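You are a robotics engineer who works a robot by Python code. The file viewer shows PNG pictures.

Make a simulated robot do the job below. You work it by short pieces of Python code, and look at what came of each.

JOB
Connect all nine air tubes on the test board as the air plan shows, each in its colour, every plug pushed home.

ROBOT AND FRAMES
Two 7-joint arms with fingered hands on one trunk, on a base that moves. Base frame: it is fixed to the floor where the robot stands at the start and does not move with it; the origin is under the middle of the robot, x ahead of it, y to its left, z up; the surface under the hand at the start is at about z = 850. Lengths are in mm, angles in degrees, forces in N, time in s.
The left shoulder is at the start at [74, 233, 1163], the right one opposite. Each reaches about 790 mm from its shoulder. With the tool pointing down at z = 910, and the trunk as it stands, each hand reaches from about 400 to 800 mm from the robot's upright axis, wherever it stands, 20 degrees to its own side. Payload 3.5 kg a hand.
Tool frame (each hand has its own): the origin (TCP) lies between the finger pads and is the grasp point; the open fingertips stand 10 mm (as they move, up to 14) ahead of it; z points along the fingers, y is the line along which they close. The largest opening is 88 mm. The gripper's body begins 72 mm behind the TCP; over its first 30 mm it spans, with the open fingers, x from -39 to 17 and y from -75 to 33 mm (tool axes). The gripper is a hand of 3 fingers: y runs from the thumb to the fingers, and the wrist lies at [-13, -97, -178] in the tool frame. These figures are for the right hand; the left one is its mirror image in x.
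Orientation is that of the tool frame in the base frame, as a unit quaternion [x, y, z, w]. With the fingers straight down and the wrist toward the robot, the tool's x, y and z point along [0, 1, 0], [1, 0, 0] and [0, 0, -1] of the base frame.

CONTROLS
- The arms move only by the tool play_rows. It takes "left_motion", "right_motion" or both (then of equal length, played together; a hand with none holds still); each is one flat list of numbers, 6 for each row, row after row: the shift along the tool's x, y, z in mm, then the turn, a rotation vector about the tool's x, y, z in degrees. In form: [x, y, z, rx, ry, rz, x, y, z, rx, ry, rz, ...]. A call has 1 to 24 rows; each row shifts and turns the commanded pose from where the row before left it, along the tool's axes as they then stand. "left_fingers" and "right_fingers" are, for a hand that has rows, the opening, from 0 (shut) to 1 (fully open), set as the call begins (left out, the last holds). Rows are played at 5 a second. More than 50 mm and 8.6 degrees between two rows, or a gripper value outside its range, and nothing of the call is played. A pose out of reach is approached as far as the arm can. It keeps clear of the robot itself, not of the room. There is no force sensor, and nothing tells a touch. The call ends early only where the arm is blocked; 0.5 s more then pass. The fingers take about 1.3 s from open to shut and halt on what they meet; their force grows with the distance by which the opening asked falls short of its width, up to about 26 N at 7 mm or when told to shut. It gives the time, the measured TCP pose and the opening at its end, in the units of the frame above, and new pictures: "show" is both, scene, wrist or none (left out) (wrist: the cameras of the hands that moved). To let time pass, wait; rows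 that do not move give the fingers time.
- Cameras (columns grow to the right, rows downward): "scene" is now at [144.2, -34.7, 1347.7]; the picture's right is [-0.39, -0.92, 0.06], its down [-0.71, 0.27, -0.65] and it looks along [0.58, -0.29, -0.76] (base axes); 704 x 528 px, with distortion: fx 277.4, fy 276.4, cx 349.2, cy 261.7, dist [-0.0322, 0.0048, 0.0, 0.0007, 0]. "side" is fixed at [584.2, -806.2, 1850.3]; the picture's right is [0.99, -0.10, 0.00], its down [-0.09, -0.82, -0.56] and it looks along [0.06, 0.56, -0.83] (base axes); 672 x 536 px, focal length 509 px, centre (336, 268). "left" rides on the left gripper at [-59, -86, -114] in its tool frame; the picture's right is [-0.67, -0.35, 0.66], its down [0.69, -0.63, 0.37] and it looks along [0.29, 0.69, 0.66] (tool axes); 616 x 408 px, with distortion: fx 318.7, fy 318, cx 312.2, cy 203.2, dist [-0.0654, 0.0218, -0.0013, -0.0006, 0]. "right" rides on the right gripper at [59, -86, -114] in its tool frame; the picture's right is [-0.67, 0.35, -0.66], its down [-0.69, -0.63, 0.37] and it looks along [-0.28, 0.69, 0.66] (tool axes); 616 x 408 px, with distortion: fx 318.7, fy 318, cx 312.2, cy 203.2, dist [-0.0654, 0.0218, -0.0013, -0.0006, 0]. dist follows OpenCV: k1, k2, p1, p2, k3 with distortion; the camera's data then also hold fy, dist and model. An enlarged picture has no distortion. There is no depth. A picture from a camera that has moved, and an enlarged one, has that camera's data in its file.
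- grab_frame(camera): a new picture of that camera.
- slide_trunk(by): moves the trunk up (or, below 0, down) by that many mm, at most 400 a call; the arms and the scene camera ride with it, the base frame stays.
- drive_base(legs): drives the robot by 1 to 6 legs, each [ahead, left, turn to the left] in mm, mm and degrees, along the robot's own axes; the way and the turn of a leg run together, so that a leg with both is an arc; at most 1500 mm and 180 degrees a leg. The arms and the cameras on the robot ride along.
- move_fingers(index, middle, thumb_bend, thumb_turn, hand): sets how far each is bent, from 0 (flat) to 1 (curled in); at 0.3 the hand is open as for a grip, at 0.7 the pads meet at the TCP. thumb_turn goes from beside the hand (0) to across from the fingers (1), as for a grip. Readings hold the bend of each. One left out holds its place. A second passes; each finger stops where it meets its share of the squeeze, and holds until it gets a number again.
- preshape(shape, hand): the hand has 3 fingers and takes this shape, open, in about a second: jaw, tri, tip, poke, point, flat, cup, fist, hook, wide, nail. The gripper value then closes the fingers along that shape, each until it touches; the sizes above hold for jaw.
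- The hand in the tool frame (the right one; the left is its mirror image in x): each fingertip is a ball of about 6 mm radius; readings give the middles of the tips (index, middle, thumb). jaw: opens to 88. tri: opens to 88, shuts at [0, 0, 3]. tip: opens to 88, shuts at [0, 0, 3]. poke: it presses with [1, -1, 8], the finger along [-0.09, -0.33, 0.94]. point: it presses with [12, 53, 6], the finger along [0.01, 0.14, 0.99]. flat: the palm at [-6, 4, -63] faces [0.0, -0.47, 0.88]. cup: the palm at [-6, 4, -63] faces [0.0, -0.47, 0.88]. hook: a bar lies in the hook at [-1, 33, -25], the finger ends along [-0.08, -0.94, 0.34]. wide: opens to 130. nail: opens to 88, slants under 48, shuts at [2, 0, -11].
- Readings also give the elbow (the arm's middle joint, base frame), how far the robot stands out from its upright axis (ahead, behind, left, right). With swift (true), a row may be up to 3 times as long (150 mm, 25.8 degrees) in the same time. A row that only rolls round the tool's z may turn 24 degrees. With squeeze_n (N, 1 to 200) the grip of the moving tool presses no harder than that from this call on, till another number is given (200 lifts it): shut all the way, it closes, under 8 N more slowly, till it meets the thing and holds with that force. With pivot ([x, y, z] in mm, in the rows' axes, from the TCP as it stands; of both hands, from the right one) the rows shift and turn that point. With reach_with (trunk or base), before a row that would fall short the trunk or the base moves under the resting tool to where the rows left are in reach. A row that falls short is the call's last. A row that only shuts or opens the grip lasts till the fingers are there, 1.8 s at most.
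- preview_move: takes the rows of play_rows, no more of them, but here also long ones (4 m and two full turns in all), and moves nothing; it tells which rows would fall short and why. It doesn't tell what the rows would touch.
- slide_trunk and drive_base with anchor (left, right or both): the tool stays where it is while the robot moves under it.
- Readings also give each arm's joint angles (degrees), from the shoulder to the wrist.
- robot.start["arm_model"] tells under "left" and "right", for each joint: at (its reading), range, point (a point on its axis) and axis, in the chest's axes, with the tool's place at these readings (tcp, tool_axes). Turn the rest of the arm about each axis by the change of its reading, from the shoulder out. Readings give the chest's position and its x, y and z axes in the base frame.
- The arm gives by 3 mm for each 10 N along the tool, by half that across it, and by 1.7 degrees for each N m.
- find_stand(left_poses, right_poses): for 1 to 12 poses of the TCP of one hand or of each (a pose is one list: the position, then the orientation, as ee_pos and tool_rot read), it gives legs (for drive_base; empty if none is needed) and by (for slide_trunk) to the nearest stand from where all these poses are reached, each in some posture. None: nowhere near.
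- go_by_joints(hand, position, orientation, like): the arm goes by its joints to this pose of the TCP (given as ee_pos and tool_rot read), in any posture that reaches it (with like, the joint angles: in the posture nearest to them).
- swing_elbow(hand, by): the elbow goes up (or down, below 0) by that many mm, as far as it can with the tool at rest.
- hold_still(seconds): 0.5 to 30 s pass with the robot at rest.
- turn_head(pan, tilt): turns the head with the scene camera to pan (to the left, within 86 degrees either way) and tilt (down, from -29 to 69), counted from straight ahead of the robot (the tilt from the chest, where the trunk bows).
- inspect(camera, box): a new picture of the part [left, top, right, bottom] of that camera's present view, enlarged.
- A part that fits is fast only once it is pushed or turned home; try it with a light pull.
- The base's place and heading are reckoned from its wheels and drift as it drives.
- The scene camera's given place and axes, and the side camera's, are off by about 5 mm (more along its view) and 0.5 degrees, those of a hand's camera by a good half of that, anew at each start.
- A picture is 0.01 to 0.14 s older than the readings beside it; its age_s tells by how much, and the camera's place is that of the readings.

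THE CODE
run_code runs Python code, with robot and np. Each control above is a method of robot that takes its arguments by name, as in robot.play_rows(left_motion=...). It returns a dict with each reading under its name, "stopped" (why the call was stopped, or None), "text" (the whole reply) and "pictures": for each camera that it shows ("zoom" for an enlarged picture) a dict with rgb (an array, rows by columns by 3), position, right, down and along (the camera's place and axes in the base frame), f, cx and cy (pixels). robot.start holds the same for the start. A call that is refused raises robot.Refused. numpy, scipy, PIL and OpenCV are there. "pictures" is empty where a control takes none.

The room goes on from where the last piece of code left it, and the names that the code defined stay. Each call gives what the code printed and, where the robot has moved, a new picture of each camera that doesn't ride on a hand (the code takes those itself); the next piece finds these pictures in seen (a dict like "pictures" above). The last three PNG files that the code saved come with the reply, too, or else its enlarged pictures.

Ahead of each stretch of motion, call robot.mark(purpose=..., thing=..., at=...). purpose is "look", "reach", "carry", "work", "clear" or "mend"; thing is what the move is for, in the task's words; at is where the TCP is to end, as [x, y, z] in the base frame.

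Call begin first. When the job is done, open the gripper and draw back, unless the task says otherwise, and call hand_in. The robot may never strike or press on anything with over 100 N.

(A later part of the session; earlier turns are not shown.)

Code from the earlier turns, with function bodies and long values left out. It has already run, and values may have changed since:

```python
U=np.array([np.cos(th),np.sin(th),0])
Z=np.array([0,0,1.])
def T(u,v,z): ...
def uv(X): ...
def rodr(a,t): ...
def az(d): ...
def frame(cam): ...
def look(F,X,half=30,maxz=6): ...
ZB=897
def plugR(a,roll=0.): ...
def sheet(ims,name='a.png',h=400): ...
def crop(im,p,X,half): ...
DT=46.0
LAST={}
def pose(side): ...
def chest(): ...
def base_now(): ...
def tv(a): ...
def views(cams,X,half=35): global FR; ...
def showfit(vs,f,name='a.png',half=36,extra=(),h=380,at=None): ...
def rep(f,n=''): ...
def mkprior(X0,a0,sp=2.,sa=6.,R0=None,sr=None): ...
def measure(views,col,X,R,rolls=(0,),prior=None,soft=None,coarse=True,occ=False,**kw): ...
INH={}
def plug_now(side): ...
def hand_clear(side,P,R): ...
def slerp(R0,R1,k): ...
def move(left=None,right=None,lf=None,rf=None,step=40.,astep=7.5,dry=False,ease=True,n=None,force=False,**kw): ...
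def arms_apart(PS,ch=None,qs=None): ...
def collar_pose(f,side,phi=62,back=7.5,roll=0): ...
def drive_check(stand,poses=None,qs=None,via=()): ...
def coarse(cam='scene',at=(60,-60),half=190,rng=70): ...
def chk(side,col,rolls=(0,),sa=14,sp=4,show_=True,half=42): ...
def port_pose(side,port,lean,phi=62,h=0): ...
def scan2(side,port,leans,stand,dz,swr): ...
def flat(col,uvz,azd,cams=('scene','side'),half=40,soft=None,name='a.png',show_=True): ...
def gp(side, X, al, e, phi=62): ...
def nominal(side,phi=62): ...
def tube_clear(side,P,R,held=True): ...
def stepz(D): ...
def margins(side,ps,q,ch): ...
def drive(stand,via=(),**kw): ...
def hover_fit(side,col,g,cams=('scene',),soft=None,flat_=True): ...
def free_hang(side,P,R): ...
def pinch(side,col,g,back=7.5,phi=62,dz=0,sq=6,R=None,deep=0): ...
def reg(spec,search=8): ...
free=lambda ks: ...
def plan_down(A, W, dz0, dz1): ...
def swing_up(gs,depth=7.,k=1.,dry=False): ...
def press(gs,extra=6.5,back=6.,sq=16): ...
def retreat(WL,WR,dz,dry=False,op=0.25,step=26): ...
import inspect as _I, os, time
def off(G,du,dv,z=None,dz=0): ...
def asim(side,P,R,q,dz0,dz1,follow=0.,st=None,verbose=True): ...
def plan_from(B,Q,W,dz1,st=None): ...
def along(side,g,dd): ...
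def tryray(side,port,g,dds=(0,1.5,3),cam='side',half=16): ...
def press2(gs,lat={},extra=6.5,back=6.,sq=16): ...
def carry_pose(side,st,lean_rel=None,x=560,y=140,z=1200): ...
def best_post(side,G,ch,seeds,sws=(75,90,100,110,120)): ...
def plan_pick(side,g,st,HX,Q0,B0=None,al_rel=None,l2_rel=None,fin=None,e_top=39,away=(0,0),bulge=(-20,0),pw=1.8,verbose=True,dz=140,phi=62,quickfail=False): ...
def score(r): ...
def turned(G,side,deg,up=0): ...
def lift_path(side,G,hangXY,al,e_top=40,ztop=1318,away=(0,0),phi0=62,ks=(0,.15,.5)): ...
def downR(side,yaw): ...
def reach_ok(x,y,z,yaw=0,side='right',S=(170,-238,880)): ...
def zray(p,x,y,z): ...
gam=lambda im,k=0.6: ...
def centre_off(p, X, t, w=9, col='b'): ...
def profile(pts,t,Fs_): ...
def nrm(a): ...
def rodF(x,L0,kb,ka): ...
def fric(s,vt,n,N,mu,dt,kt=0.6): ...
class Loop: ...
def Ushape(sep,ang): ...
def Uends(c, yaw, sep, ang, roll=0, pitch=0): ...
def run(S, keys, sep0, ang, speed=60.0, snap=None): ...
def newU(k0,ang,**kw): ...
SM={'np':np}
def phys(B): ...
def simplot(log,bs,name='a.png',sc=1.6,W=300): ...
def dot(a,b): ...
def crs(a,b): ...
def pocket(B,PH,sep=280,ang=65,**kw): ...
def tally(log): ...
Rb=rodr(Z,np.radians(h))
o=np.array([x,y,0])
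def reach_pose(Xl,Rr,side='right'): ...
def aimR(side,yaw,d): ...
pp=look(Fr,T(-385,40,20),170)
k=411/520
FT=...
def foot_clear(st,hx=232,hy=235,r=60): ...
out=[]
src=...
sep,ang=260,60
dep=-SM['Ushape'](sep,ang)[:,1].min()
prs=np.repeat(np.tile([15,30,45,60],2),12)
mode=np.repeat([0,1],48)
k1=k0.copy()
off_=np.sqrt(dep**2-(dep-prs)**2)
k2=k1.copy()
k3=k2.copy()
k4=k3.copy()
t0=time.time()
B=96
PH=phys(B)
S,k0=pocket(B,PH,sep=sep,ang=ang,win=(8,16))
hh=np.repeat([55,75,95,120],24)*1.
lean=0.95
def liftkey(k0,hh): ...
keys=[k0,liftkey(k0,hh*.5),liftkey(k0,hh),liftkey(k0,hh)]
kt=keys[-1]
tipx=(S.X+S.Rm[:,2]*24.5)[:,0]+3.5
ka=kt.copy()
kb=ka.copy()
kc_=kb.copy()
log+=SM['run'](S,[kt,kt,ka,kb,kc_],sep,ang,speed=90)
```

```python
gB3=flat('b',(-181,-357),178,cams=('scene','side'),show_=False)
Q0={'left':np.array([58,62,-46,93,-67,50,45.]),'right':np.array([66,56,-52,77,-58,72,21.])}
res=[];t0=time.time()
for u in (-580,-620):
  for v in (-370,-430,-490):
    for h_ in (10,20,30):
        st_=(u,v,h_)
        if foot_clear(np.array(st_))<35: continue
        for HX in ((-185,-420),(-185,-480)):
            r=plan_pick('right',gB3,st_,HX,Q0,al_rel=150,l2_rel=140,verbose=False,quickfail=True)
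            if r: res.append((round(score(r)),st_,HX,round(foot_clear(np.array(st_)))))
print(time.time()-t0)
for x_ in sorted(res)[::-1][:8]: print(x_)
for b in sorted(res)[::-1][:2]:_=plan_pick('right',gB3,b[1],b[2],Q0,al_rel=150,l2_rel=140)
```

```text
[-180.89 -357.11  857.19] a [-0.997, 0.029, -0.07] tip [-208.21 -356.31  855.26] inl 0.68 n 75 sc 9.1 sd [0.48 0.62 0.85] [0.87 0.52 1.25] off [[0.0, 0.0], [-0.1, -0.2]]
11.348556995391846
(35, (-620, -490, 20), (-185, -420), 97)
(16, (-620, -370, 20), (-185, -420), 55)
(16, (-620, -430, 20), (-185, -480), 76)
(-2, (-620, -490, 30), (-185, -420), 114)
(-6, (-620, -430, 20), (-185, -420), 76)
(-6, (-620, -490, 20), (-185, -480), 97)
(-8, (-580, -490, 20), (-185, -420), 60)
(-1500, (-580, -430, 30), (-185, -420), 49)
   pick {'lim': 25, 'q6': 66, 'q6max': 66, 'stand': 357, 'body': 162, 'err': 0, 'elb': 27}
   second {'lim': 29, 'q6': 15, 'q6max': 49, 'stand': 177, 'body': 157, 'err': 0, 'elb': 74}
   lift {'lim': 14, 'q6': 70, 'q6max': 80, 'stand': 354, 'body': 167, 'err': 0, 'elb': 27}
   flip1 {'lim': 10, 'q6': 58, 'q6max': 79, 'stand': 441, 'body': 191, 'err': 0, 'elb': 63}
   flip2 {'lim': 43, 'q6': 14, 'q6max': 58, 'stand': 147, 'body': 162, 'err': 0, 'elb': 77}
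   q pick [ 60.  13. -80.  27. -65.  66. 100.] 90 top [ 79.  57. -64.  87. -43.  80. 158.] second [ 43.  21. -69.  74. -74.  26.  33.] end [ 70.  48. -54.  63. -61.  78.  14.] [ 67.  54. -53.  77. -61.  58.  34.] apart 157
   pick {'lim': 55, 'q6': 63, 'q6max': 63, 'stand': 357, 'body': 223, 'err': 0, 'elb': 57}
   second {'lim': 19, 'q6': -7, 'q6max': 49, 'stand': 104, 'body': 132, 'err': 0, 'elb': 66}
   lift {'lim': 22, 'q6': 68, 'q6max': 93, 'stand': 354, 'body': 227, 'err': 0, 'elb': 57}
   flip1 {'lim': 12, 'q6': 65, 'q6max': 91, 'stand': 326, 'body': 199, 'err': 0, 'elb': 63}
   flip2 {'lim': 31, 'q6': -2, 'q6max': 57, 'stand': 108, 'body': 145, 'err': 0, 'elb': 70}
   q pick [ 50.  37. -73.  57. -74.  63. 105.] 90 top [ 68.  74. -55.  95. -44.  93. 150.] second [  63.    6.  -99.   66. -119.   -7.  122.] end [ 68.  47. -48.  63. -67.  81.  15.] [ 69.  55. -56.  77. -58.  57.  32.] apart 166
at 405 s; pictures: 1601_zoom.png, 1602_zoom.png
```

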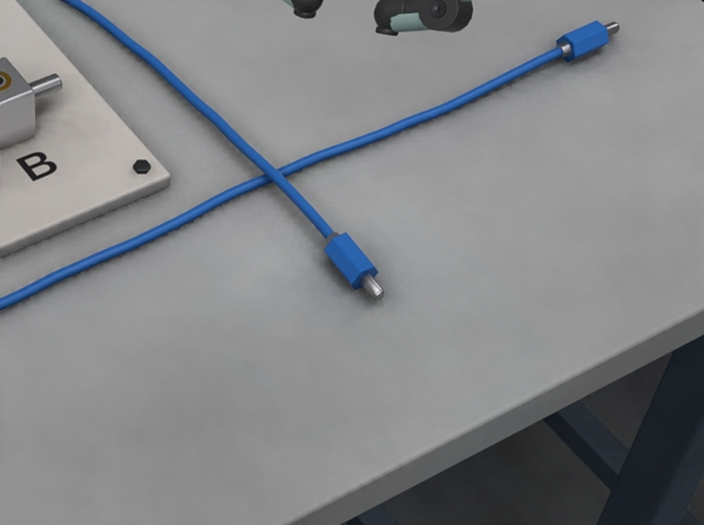

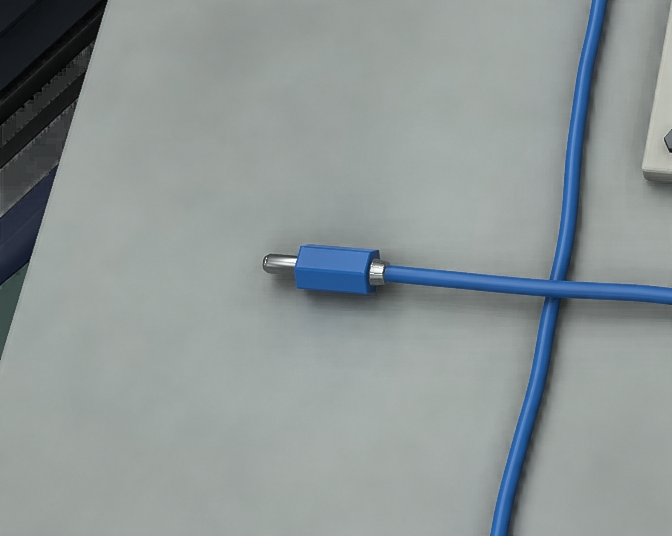

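```python
for st_,HX,l2r in (((-620,-465,17),(-165,-410),132),((-625,-470,20),(-160,-405),130),((-610,-480,20),(-150,-410),132)):
    print(st_,HX,round(foot_clear(np.array(st_))));r=plan_pick('right',gB3,st_,HX,Q0,al_rel=153,l2_rel=l2r);print(score(r))
def foot_path(stand,via=()):
    pts=[base_now()]+[np.array(v,float) for v in via]+[np.array(stand,float)];return [round(min(foot_clear(a+(b-a)*k) for k in np.linspace(0,1,12))) for a,b in zip(pts,pts[1:])]
SP=(-620,-470,19);via=[(-745,10,-22),(-700,-260,4)]
print(foot_path(SP,via));drive_check(SP,via=via)
```

```text
(-620, -465, 17) (-165, -410) 79
   pick {'lim': 24, 'q6': 68, 'q6max': 68, 'stand': 357, 'body': 161, 'err': 0, 'elb': 26}
   second {'lim': 38, 'q6': 35, 'q6max': 50, 'stand': 155, 'body': 150, 'err': 0, 'elb': 62}
   lift {'lim': 20, 'q6': 73, 'q6max': 88, 'stand': 354, 'body': 165, 'err': 0, 'elb': 26}
   flip1 {'lim': 16, 'q6': 60, 'q6max': 86, 'stand': 446, 'body': 204, 'err': 0, 'elb': 63}
   flip2 {'lim': 42, 'q6': 32, 'q6max': 60, 'stand': 133, 'body': 157, 'err': 0, 'elb': 66}
   q pick [ 60.  12. -80.  26. -66.  68.  97.] 90 top [ 81.  52. -65.  78. -45.  88. 152.] second [ 44.  17. -62.  62. -72.  44.  15.] end [ 70.  48. -53.  63. -62.  78.  14.] [ 65.  53. -49.  76. -66.  60.  35.] apart 158
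50.0
(-625, -470, 20) (-160, -405) 94
   pick {'lim': 30, 'q6': 65, 'q6max': 65, 'stand': 357, 'body': 174, 'err': 0, 'elb': 32}
   second {'lim': 36, 'q6': 39, 'q6max': 51, 'stand': 168, 'body': 140, 'err': 0, 'elb': 55}
   lift {'lim': 23, 'q6': 70, 'q6max': 92, 'stand': 354, 'body': 178, 'err': 0, 'elb': 32}
   flip1 {'lim': 19, 'q6': 61, 'q6max': 90, 'stand': 421, 'body': 210, 'err': 0, 'elb': 63}
   flip2 {'lim': 38, 'q6': 35, 'q6max': 60, 'stand': 141, 'body': 148, 'err': 0, 'elb': 60}
   q pick [ 59.  17. -79.  32. -66.  65. 101.] 90 top [ 81.  53. -66.  76. -46.  92. 149.] second [ 47.  13. -62.  55. -71.  48.  10.] end [ 70.  48. -53.  63. -62.  78.  14.] [ 65.  53. -49.  76. -66.  60.  35.] apart 161
57.5
(-610, -480, 20) (-150, -410) 84
   pick {'lim': 37, 'q6': 60, 'q6max': 60, 'stand': 357, 'body': 178, 'err': 0, 'elb': 39}
   second {'lim': 38, 'q6': 35, 'q6max': 50, 'stand': 161, 'body': 144, 'err': 0, 'elb': 59}
   lift {'lim': 22, 'q6': 65, 'q6max': 91, 'stand': 354, 'body': 182, 'err': 0, 'elb': 39}
   flip1 {'lim': 18, 'q6': 61, 'q6max': 89, 'stand': 433, 'body': 207, 'err': 0, 'elb': 63}
   flip2 {'lim': 40, 'q6': 33, 'q6max': 60, 'stand': 136, 'body': 152, 'err': 0, 'elb': 63}
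   q pick [ 58.  19. -80.  39. -67.  60. 106.] 90 top [ 82.  53. -66.  77. -45.  91. 150.] second [ 45.  15. -62.  59. -72.  45.  14.] end [ 70.  48. -53.  63. -62.  78.  14.] [ 65.  53. -49.  76. -66.  60.  35.] apart 160
55.0
[42, 72, 74]
drive [[-4.0, -112.0, 11.0], [58.0, -124.0, 13.0], [28.0, -134.0, 13.0], [25.0, -110.0, 7.0], [11.0, -112.0, 7.0]] stand/board/lowest {'left': (54, 256, 1169), 'right': (288, 238, 1116)}
at 405 s; pictures: none, as the robot has not moved
```

```python
SP=(-615,-478,20);print(foot_path(SP,via))
robot.mark(purpose='reach',thing='blue tube for 2A to LIFT B',at=[float(x) for x in gB3['X']])
r=drive(SP,via=via);print(r.get('stopped'))
coarse('scene',at=(60,-100),half=260,rng=45)
o_=reg({'scene':free(['2A','3A','3B','4A','4B','GRIPA','GRIPB','TUCKA','TUCKB'])})
st=tuple(base_now());hd=st[2];print(st)
g=flat('b',(-181,-357),178,cams=('scene','side'))
```

```text
[42, 72, 74]
t 410.4 base [-609.18 -482.13   21.56] L [-137.81 -141.63 1187.5 ] R [ -78.21 -345.94 1118.4 ]
None
coarse: score 4.0 turn 1.5 du -6 dv 16
base [-618.19 -479.54   19.84] new obs 9 max res 0.11
[('scene', '2A'), ('scene', '3A'), ('scene', '3B'), ('scene', '4A'), ('scene', '4B'), ('scene', 'GRIPA'), ('scene', 'GRIPB'), ('scene', 'TUCKA'), ('scene', 'TUCKB')] ZB 895.37 [-136.84 -153.33 1187.5 ] [ -83.38 -359.34 1118.4 ]
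(np.float64(-618.190907772782), np.float64(-479.5436610083309), np.float64(19.84022196870304))
 [-146.44 -359.36  856.88] a [-0.924, -0.383, -0.017] tip [-171.75 -369.84  856.42] inl 0.39 n 28 sc 1.6 sd [0.97 0.42 1.37] [2.12 1.23 2.32] off [[0.0, 0.0], [0.6, -0.0]]
at 410 s; pictures: scene, side, a.png
```

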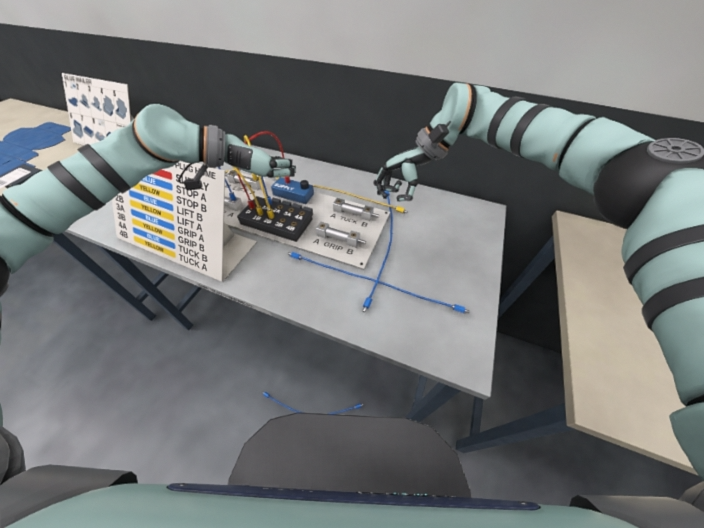

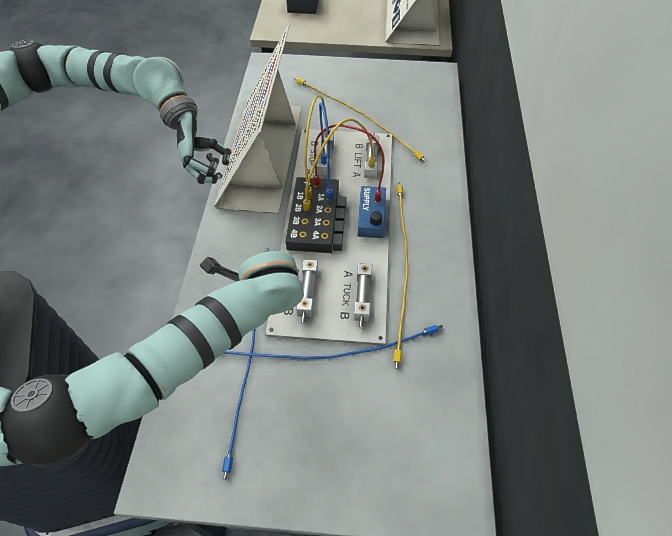

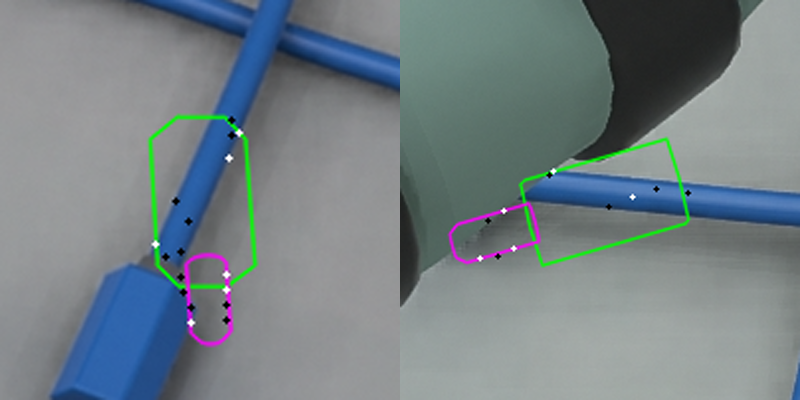

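```python
X=T(-181,-357,857.9);vs=views(['scene'],X,35);R0=plugR(az(178.3)*np.cos(.07)-Z*np.sin(.07),0)
g=measure(vs,'b',X,R0,rolls=(0,),prior=mkprior(X,R0[:,2],1.5,2),soft=[0]);rep(g)
G=collar_pose(g,'right',64);H=(G[0]+Z*30,G[1]);Wp=[(G[0]+Z*110+U*15,slerp(pose('right')[1],G[1],.8)),H]
PS=move(right=Wp+[G],dry=True,step=35);print(margins('right',PS['right'],LAST['right_joint angles'],chest()),arms_apart(PS));showfit(vs,g,h=380)
```

```text
[-181.17 -356.82  857.62] a [-0.997, 0.038, -0.063] tip [-208.5  -355.77  855.9 ] inl 0.63 n 43 sc 3.7 sd [0.77 0.33 1.45] [1.39 0.75 2.03] off [[0.0, 0.0]]
sim right rows 10 stand 348 table 1 board 47 lim 32 body 197 err 0.0 dq 7 (part 8) q [ 60.  24. -82.  49. -67.  55. 113.] sw 93
({'lim': 32, 'q6': 53, 'q6max': 80, 'stand': 348, 'body': 197, 'err': 0, 'elb': 49}, array([ 60.27,  24.46, -82.02,  49.29, -66.84,  54.74, 113.  ])) 165.18808267125846
at 410 s; pictures: a.png
```

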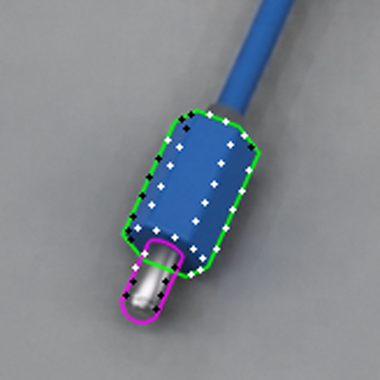

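```python
move(right=Wp,step=35)
g1=hover_fit('right','b',g,cams=('scene',),flat_=False);print(tv(g1['X']-g['X']),LAST['right_fingertips'])
```

```text
right t 413.1 at [-164.26 -353.62  879.4 ] miss [-1.9   1.23 -0.42] 0.32 deg grip 22.8 q [ 63  30 -83  59 -68  52 120] elbow [-232. -670. 1172.]
 [-182.89 -358.29  857.77] a [-0.997, 0.04, -0.065] tip [-210.21 -357.2   855.98] inl 0.76 n 72 sc 16.4 sd [0.22 0.41 0.74] [1.18 0.72 1.17] off [[0.0, 0.0], [-1.0, -1.8]]
[-1.72 -1.47  0.15] [[2.4, 16.9, -11.6], [-7.6, -3.2, -39.0], [1.2, -18.1, -12.1]]
at 413 s; pictures: scene, side, a.png
```

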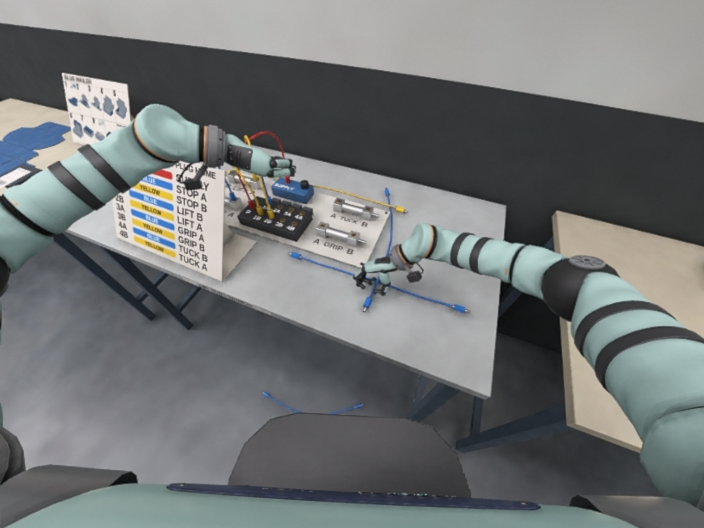

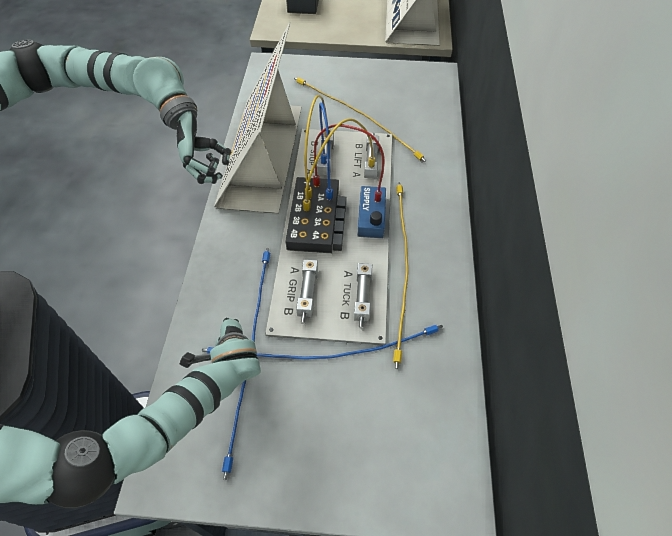

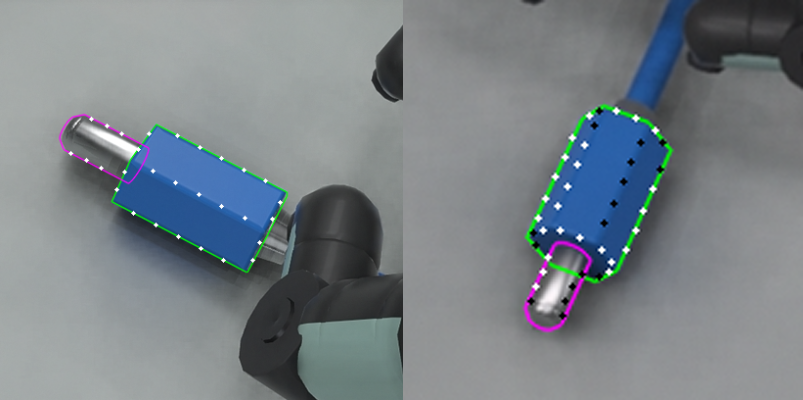

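```python
G=collar_pose(g1,'right',64);print(uv(G[0]))
gR=pinch('right','b',g1,R=G[1],dz=-1.0,sq=6)
p=look(frame('right'),plug_now('right')[0]-plug_now('right')[1][:,2]*20,22);q_=look(frame('scene'),plug_now('right')[0]-plug_now('right')[1][:,2]*20,25)
Xc=plug_now('right')[0]-plug_now('right')[1][:,2]*20
sheet([crop(gam(p['rgb'],.55),p,Xc,22),crop(gam(q_['rgb'],.55),q_,Xc,25)],'b.png',500)
```

```text
[-163.88 -356.05  850.02]
right t 414.2 at [-162.98 -355.35  849.7 ] miss [1.   0.56 0.68] 0.36 deg grip 22.8 q [ 60  26 -83  51 -67  54 114] elbow [-242. -653. 1156.]
[[2.7, 4.8, -10.5], [-8.4, -2.9, -42.3], [2.5, -11.1, -11.3]]
 [-183.   -357.99  857.36] a [-0.998, -0.035, -0.043] tip [-210.36 -358.94  856.19] inl 0.85 n 33 sc 13.3 sd [0.39 0.63 0.94] [0.49 2.86 0.9 ] off [[0.0, 0.0]]
  centre [21.36 -3.27  0.74] phi 65.2 yaw -4.2 off-flat -30 tips in plug [[-0.9, 6.8, -22.2], [7.1, -6.9, -21.5]] inl 0.85 n 33
  tube at [ 2.4 -1.7 -8.1]
at 416 s; pictures: scene, side, a.png, b.png
```

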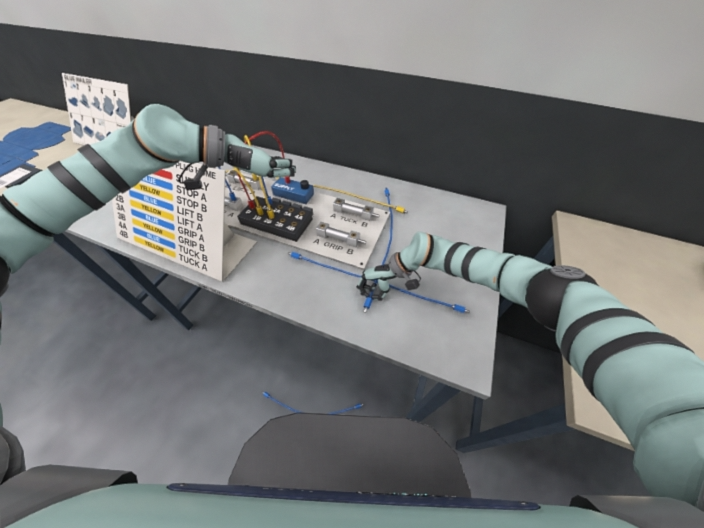

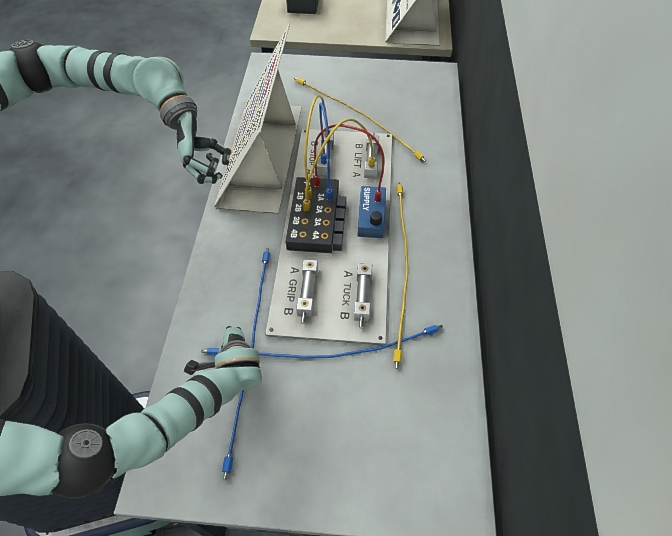

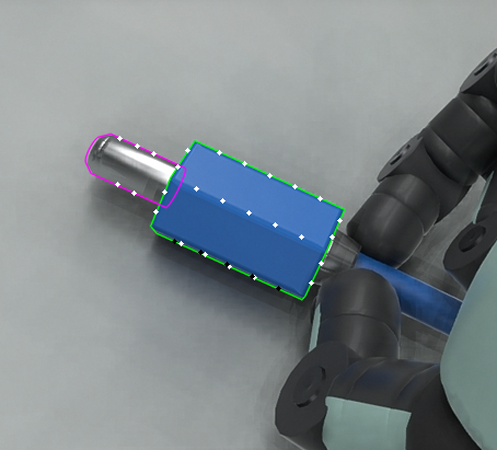

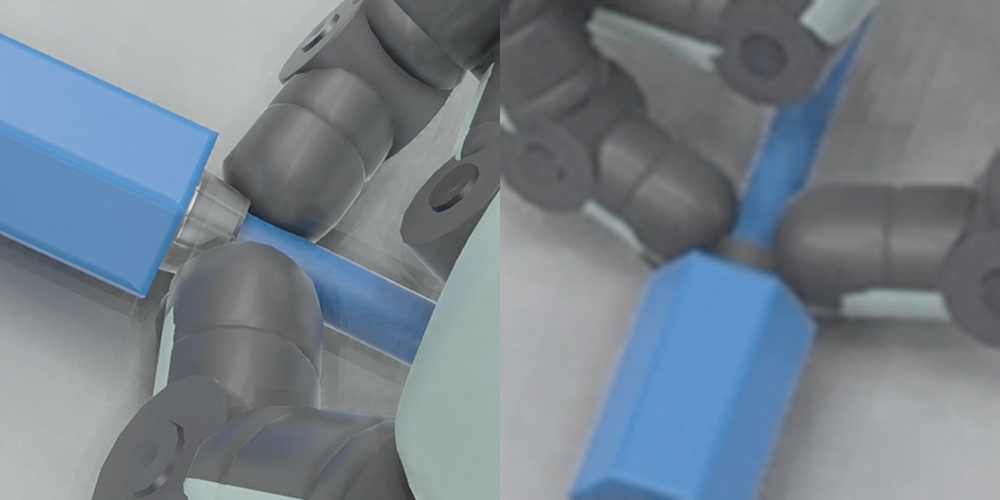

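```python
al=153+hd;L2=131+hd;HX=(-155,-410)
LP=lift_path('right',pose('right'),HX,al,39,1312,(10,-15),64,(0,.3,.7))
PS=move(right=LP,dry=True,step=32);print(arms_apart(PS),margins('right',PS['right'],LAST['right_joint angles'],chest())[0])
robot.mark(purpose='carry',thing='blue tube for 2A to LIFT B',at=[float(x) for x in LP[4][0]])
move(right=LP[:1],step=9,squeeze_n=9);print(LAST['right_fingertips'])
gR=chk('right','b',rolls=(0,20,40));print('  tube at',(INH['right'][0]-INH['right'][1][:,2]*21).round(1))
def neck(side,cams=('scene',),name='b.png'):
    X,Rp=plug_now(side);Xc=X-Rp[:,2]*20;ims=[]
    for c in (side,)+tuple(cams):
        p=look(frame(c),Xc,22)
        if p is not None: ims.append(crop(gam(p['rgb'],.55),p,Xc,22))
    sheet(ims,name,450)
neck('right')
```

```text
sim right rows 16 stand 358 table 17 board 53 lim 21 body 202 err 0.2 dq 5 (part 10) q [ 85.  56. -68.  80. -42.  89. 151.] sw 90
162.87881957229106 {'lim': 21, 'q6': 58, 'q6max': 89, 'stand': 358, 'body': 202, 'err': 0, 'elb': 50}
right t 417.1 at [-162.25 -359.49  875.5 ] miss [ 0.02 -0.11 -0.57] 0.47 deg grip 0.5 q [ 62  28 -82  52 -65  59 114] elbow [-234. -663. 1163.]
[[2.7, 4.8, -10.5], [-7.3, -2.3, -49.2], [2.0, -9.5, -10.5]]
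 [-181.96 -361.96  884.44] a [-0.998, -0.047, 0.04] tip [-209.31 -363.24  885.53] inl 0.71 n 34 sc 9.4 sd [0.39 0.85 1.24] [3.3  1.55 1.29] off [[0.0, 0.0]]
  centre [21.53 -3.17  0.85] phi 65.5 yaw -4.9 off-flat 28 tips in plug [[5.3, 4.0, -22.4], [-2.3, -8.2, -21.9]] inl 0.71 n 34
  tube at [ 2.5 -1.4 -7.8]
at 417 s; pictures: scene, side, a.png, b.png
```

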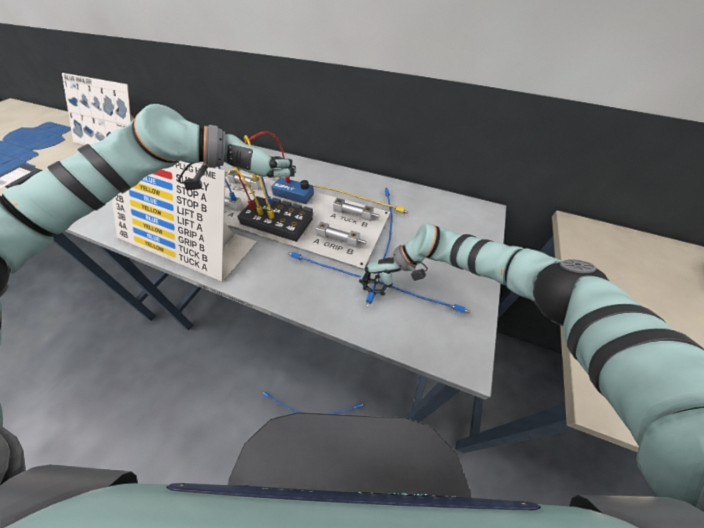

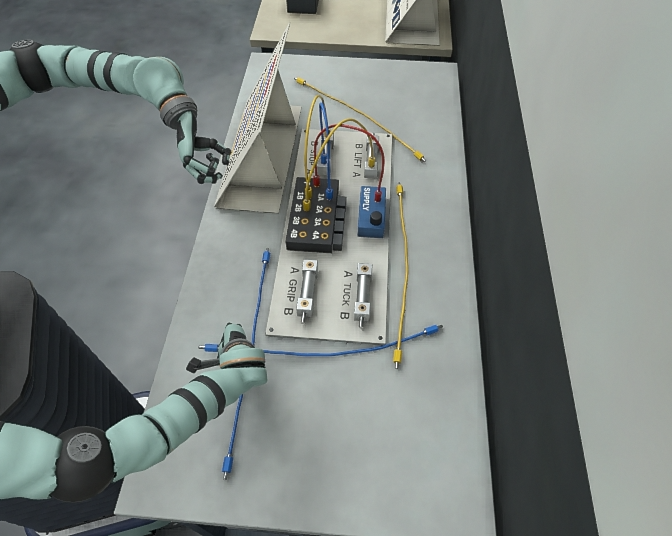

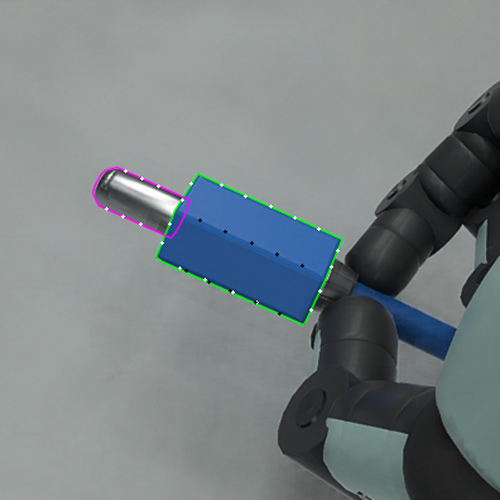

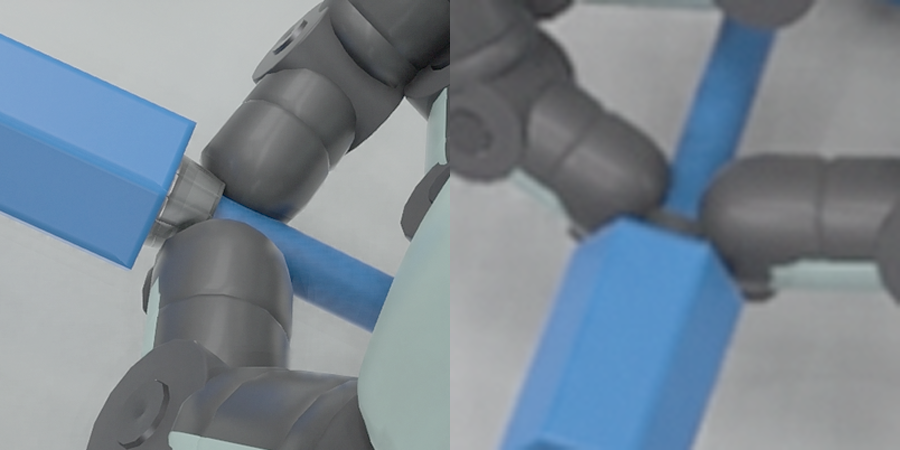

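```python
move(right=LP[1:3],step=28);print(LAST['right_fingertips'])
gR=chk('right','b',rolls=(0,20,40));print('  tube at',(INH['right'][0]-INH['right'][1][:,2]*21).round(1));neck('right')
```

```text
right t 419.6 at [-172.55 -391.6  1073.3 ] miss [ 0.26 -0.88  0.31] 0.17 deg grip 0.0 q [ 71  44 -77  69 -53  81 128] elbow [-209. -723. 1244.]
[[3.0, 4.8, -10.2], [-7.2, -1.7, -47.7], [0.6, -10.0, -10.6]]
 [-185.51 -395.11 1091.23] a [-0.845, -0.061, 0.532] tip [-208.66 -396.79 1105.8 ] inl 0.78 n 36 sc 10.6 sd [0.53 1.42 1.6 ] [2.88 2.15 1.12] off [[0.0, 0.0]]
  centre [21.86 -4.84 -0.77] phi 69.5 yaw -8.5 off-flat 25 tips in plug [[6.3, -2.6, -22.2], [-8.6, -1.3, -22.3]] inl 0.78 n 36
  tube at [ 2.4 -1.7 -8. ]
at 420 s; pictures: scene, side, a.png, b.png
```

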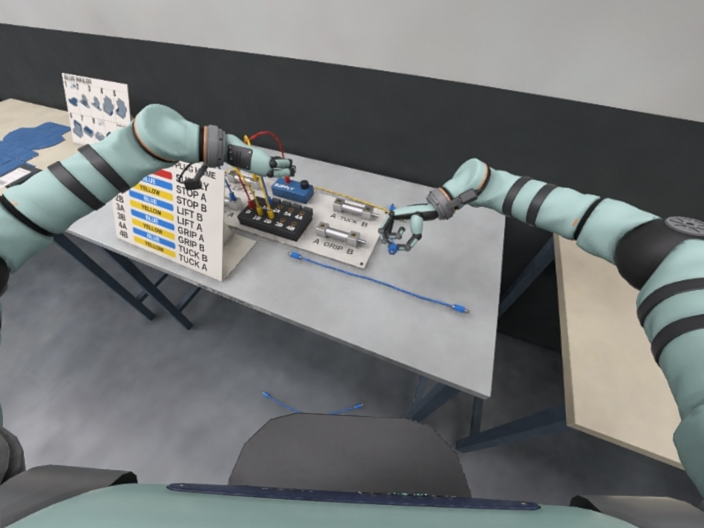

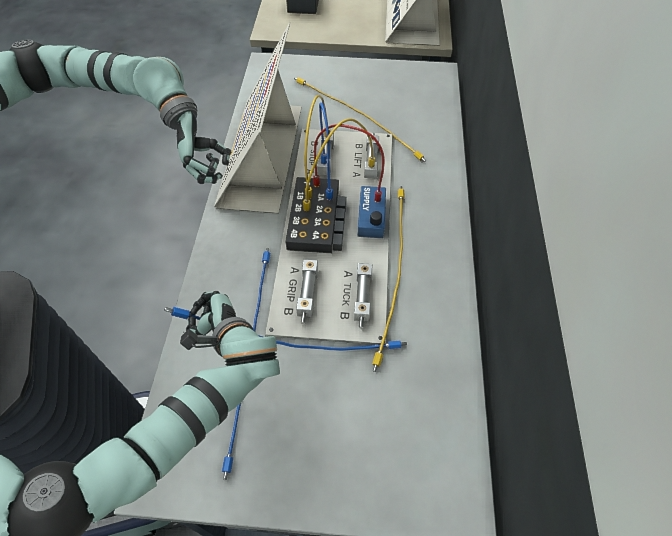

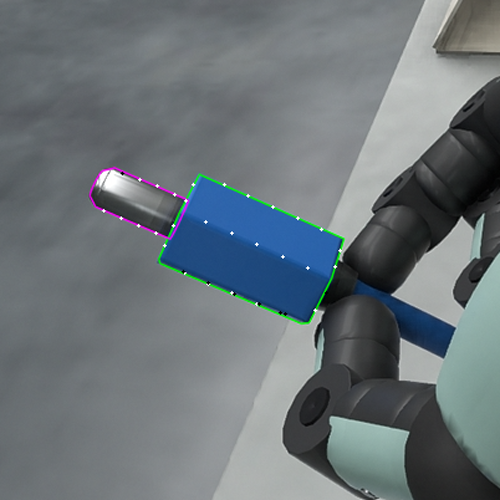

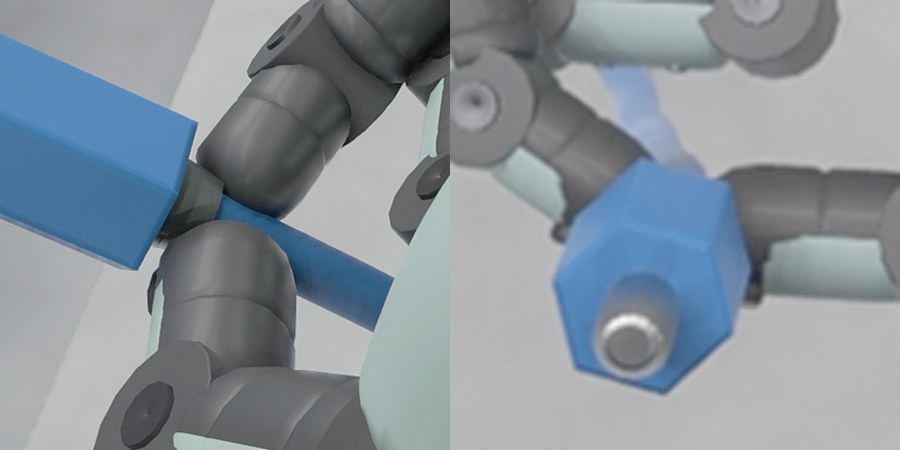

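```python
move(right=LP[3:4],step=24);print(LAST['right_fingertips'])
gR=chk('right','b',rolls=(0,20,40));print('  tube at',(INH['right'][0]-INH['right'][1][:,2]*21).round(1))
X=T(60,-360,860);ims=[]
for c in ('side','scene'):
    p=look(frame(c),X,190);ims.append(crop(np.asarray(p['rgb']),p,X,190))
sheet(ims,'b.png',520)
```

```text
right t 422.2 at [-193.14 -397.86 1212.1 ] miss [-0.86 -0.07 -2.03] 0.17 deg grip 0.2 q [ 79  53 -72  79 -46  85 142] elbow [-208. -750. 1301.]
[[4.0, 5.2, -10.0], [-6.6, -2.0, -47.0], [0.6, -10.0, -10.6]]
 [-202.89 -401.31 1231.42] a [-0.779, -0.013, 0.627] tip [-224.24 -401.67 1248.59] inl 0.76 n 34 sc 8.8 sd [0.66 1.6  1.66] [3.75 2.8  1.13] off [[0.0, 0.0]]
  centre [21.41 -4.64 -0.52] phi 66.1 yaw -6.2 off-flat 25 tips in plug [[7.6, -1.9, -20.7], [-7.9, -0.5, -22.4]] inl 0.76 n 34
  tube at [ 2.3 -2.4 -9. ]
at 422 s; pictures: scene, side, a.png, b.png
```

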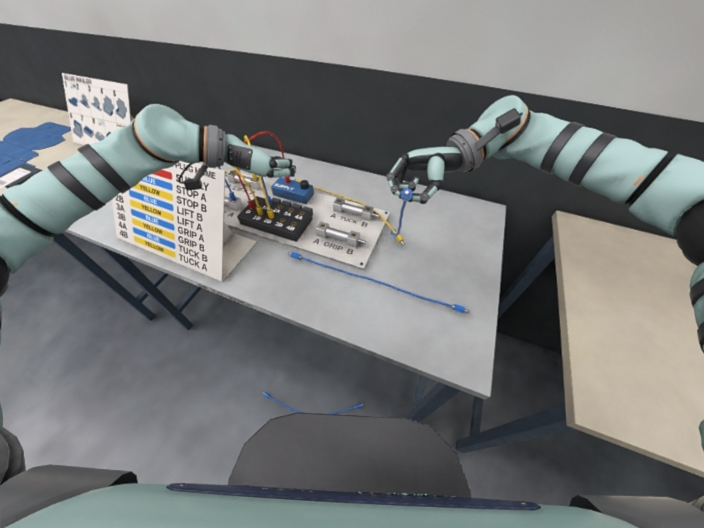

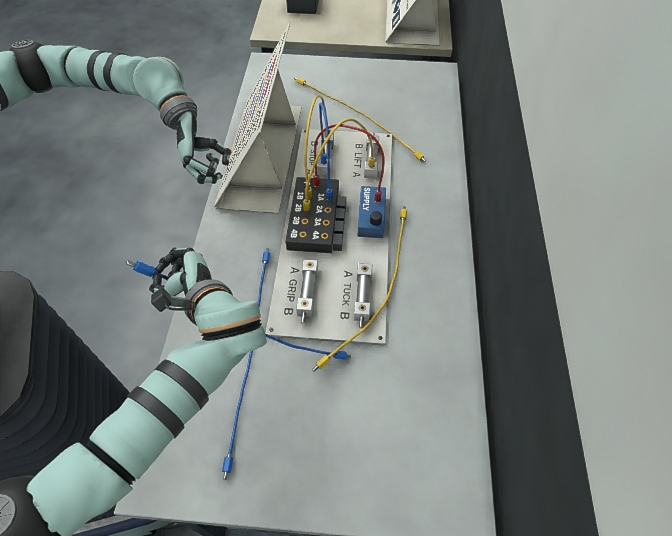

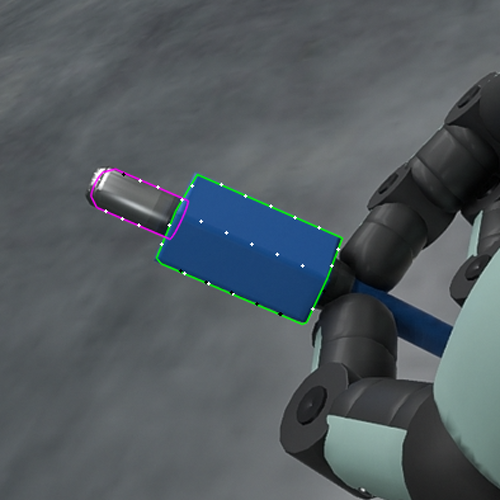

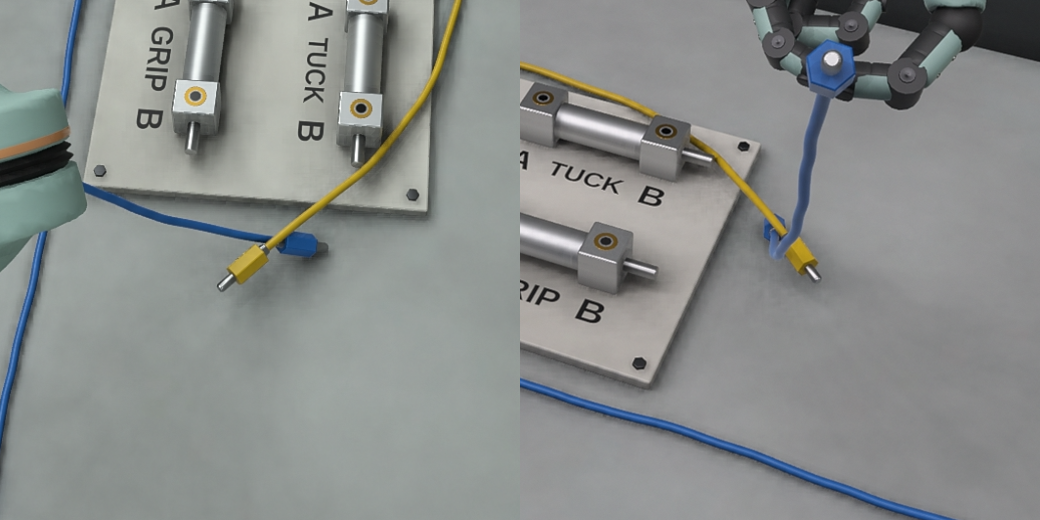

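```python
tp=free_hang('right',*LP[4]);print('free tip',uv(tp),'vs table',tp[2]-(ZB-DT))
TOP=(LP[4][0]+Z*((ZB-DT)-6-tp[2]),LP[4][1]);print(uv(TOP[0]))
G2=gp('left',np.r_[HX,896.],L2,-90,58);WT=(G2[0]-G2[1][:,2]*85+Z*10,G2[1]);print(uv(WT[0]))
mid=(TOP[0]-Z*35,TOP[1]);P,R=pose('left');Wl=[(T(-215,-270,1080),slerp(R,WT[1],.6)),WT]
PS=move(right=[mid],left=Wl,dry=True,step=28);print(margins('left',PS['left'],LAST['left_joint angles'],chest()))
tc=[tube_clear('left',*p,held=False) for p in PS['left']];print({k:min(t[k] for t in tc) for k in tc[0]})
```

```text
free tip [-149.01 -403.03  837.1 ] vs table -12.26580499050067
[-203.74 -400.85 1312.91]
[-211.82 -381.73  947.97]
sim left rows 14 stand 161 table 91 board 146 lim 34 body 192 err 0.2 dq 4 (part 14) q [ 45.  35. -66.  93. -79.  36.  38.] sw 72
sim right rows 14 stand 411 table 355 board 360 lim 24 body 267 err 0.0 dq 1 (part 10) q [ 83.  55. -69.  80. -42.  87. 148.] sw 91
arms apart 148
({'lim': 34, 'q6': 35, 'q6max': 49, 'stand': 161, 'body': 192, 'err': 0, 'elb': 93}, array([ 45.06,  35.43, -66.19,  92.85, -79.22,  35.54,  37.7 ]))
{'P': (283, 14), '1A': (270, 14), '1B': (276, 14), '2B': (249, 14)}
at 422 s; pictures: none, as the robot has not moved
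```

```python
move(right=[mid],step=9);print(LAST['right_fingertips'])
def both(X,half,name='b.png',cams=('side','scene'),h=520):
    ims=[]
    for c in cams:
        p=look(frame(c),X,half)
        if p is not None: ims.append(crop(np.asarray(p['rgb']),p,X,half))
    sheet(ims,name,h)
both(T(0,-360,870),200)
```

```text
right t 424.2 at [-202.5 -400.8 1279.6] miss [ 1.23 -0.13  1.69] 0.35 deg grip 0.3 q [ 83  56 -69  81 -42  87 149] elbow [-211. -758. 1326.]
[[4.0, 5.2, -10.0], [-6.6, -2.0, -47.0], [0.6, -10.0, -10.6]]
at 424 s; pictures: scene, side, b.png
```

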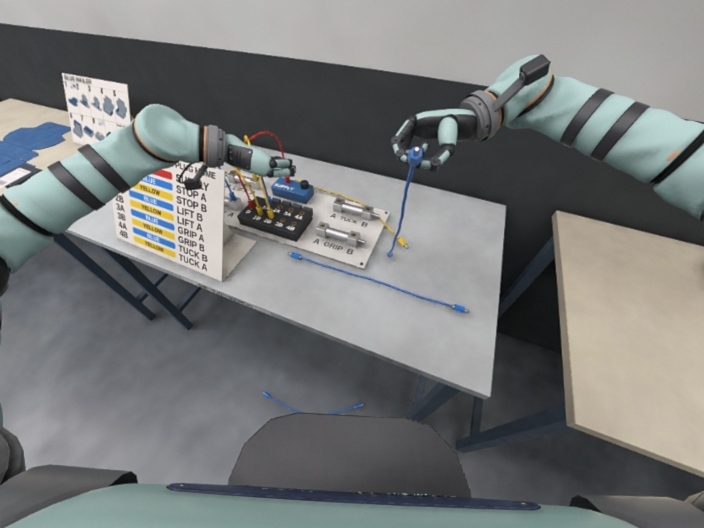

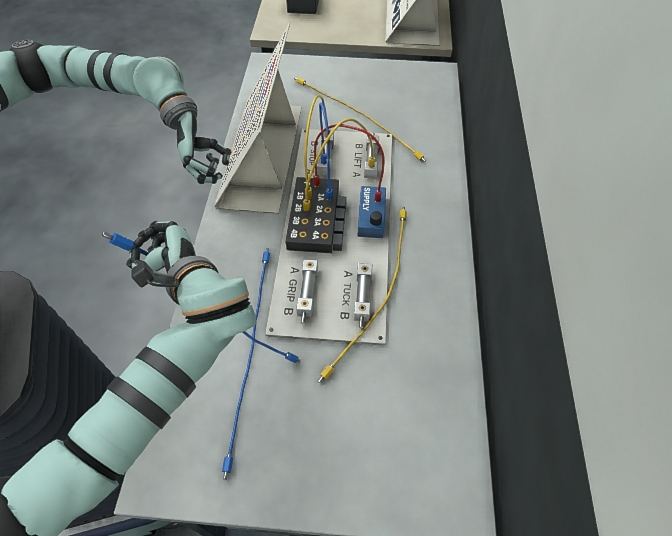

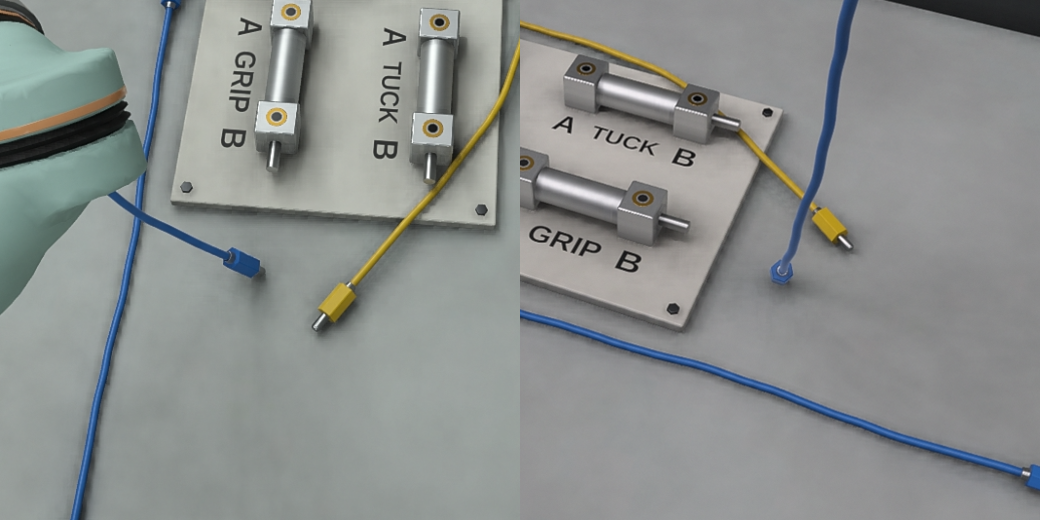

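```python
robot.mark(purpose='reach',thing='second plug of the blue tube (2A to LIFT B)',at=[float(x) for x in WT[0]])
WT=(WT[0]-U*12,WT[1]);Wl[-1]=WT
move(right=[(TOP[0]-Z*8,TOP[1])],left=Wl,step=28);print(LAST['right_fingertips'])
both(T(-110,-390,880),90,cams=('left','scene','side'),h=450)
```

```text
left t 427.8 at [-224.   -381.82  947.7 ] miss [-0.19 -0.06 -0.27] 0.29 deg grip 22.2 q [ 44  38 -67  97 -81  33  41] elbow [-521.  -46. 1118.]
right t 427.8 at [-204.02 -400.12 1304.6 ] miss [-0.17  0.77 -0.31] 0.40 deg grip 0.3 q [ 85  56 -68  81 -41  88 151] elbow [-211. -760. 1338.]
[[4.0, 5.2, -10.0], [-6.6, -2.0, -47.0], [0.6, -10.0, -10.6]]
at 428 s; pictures: scene, side, b.png
```

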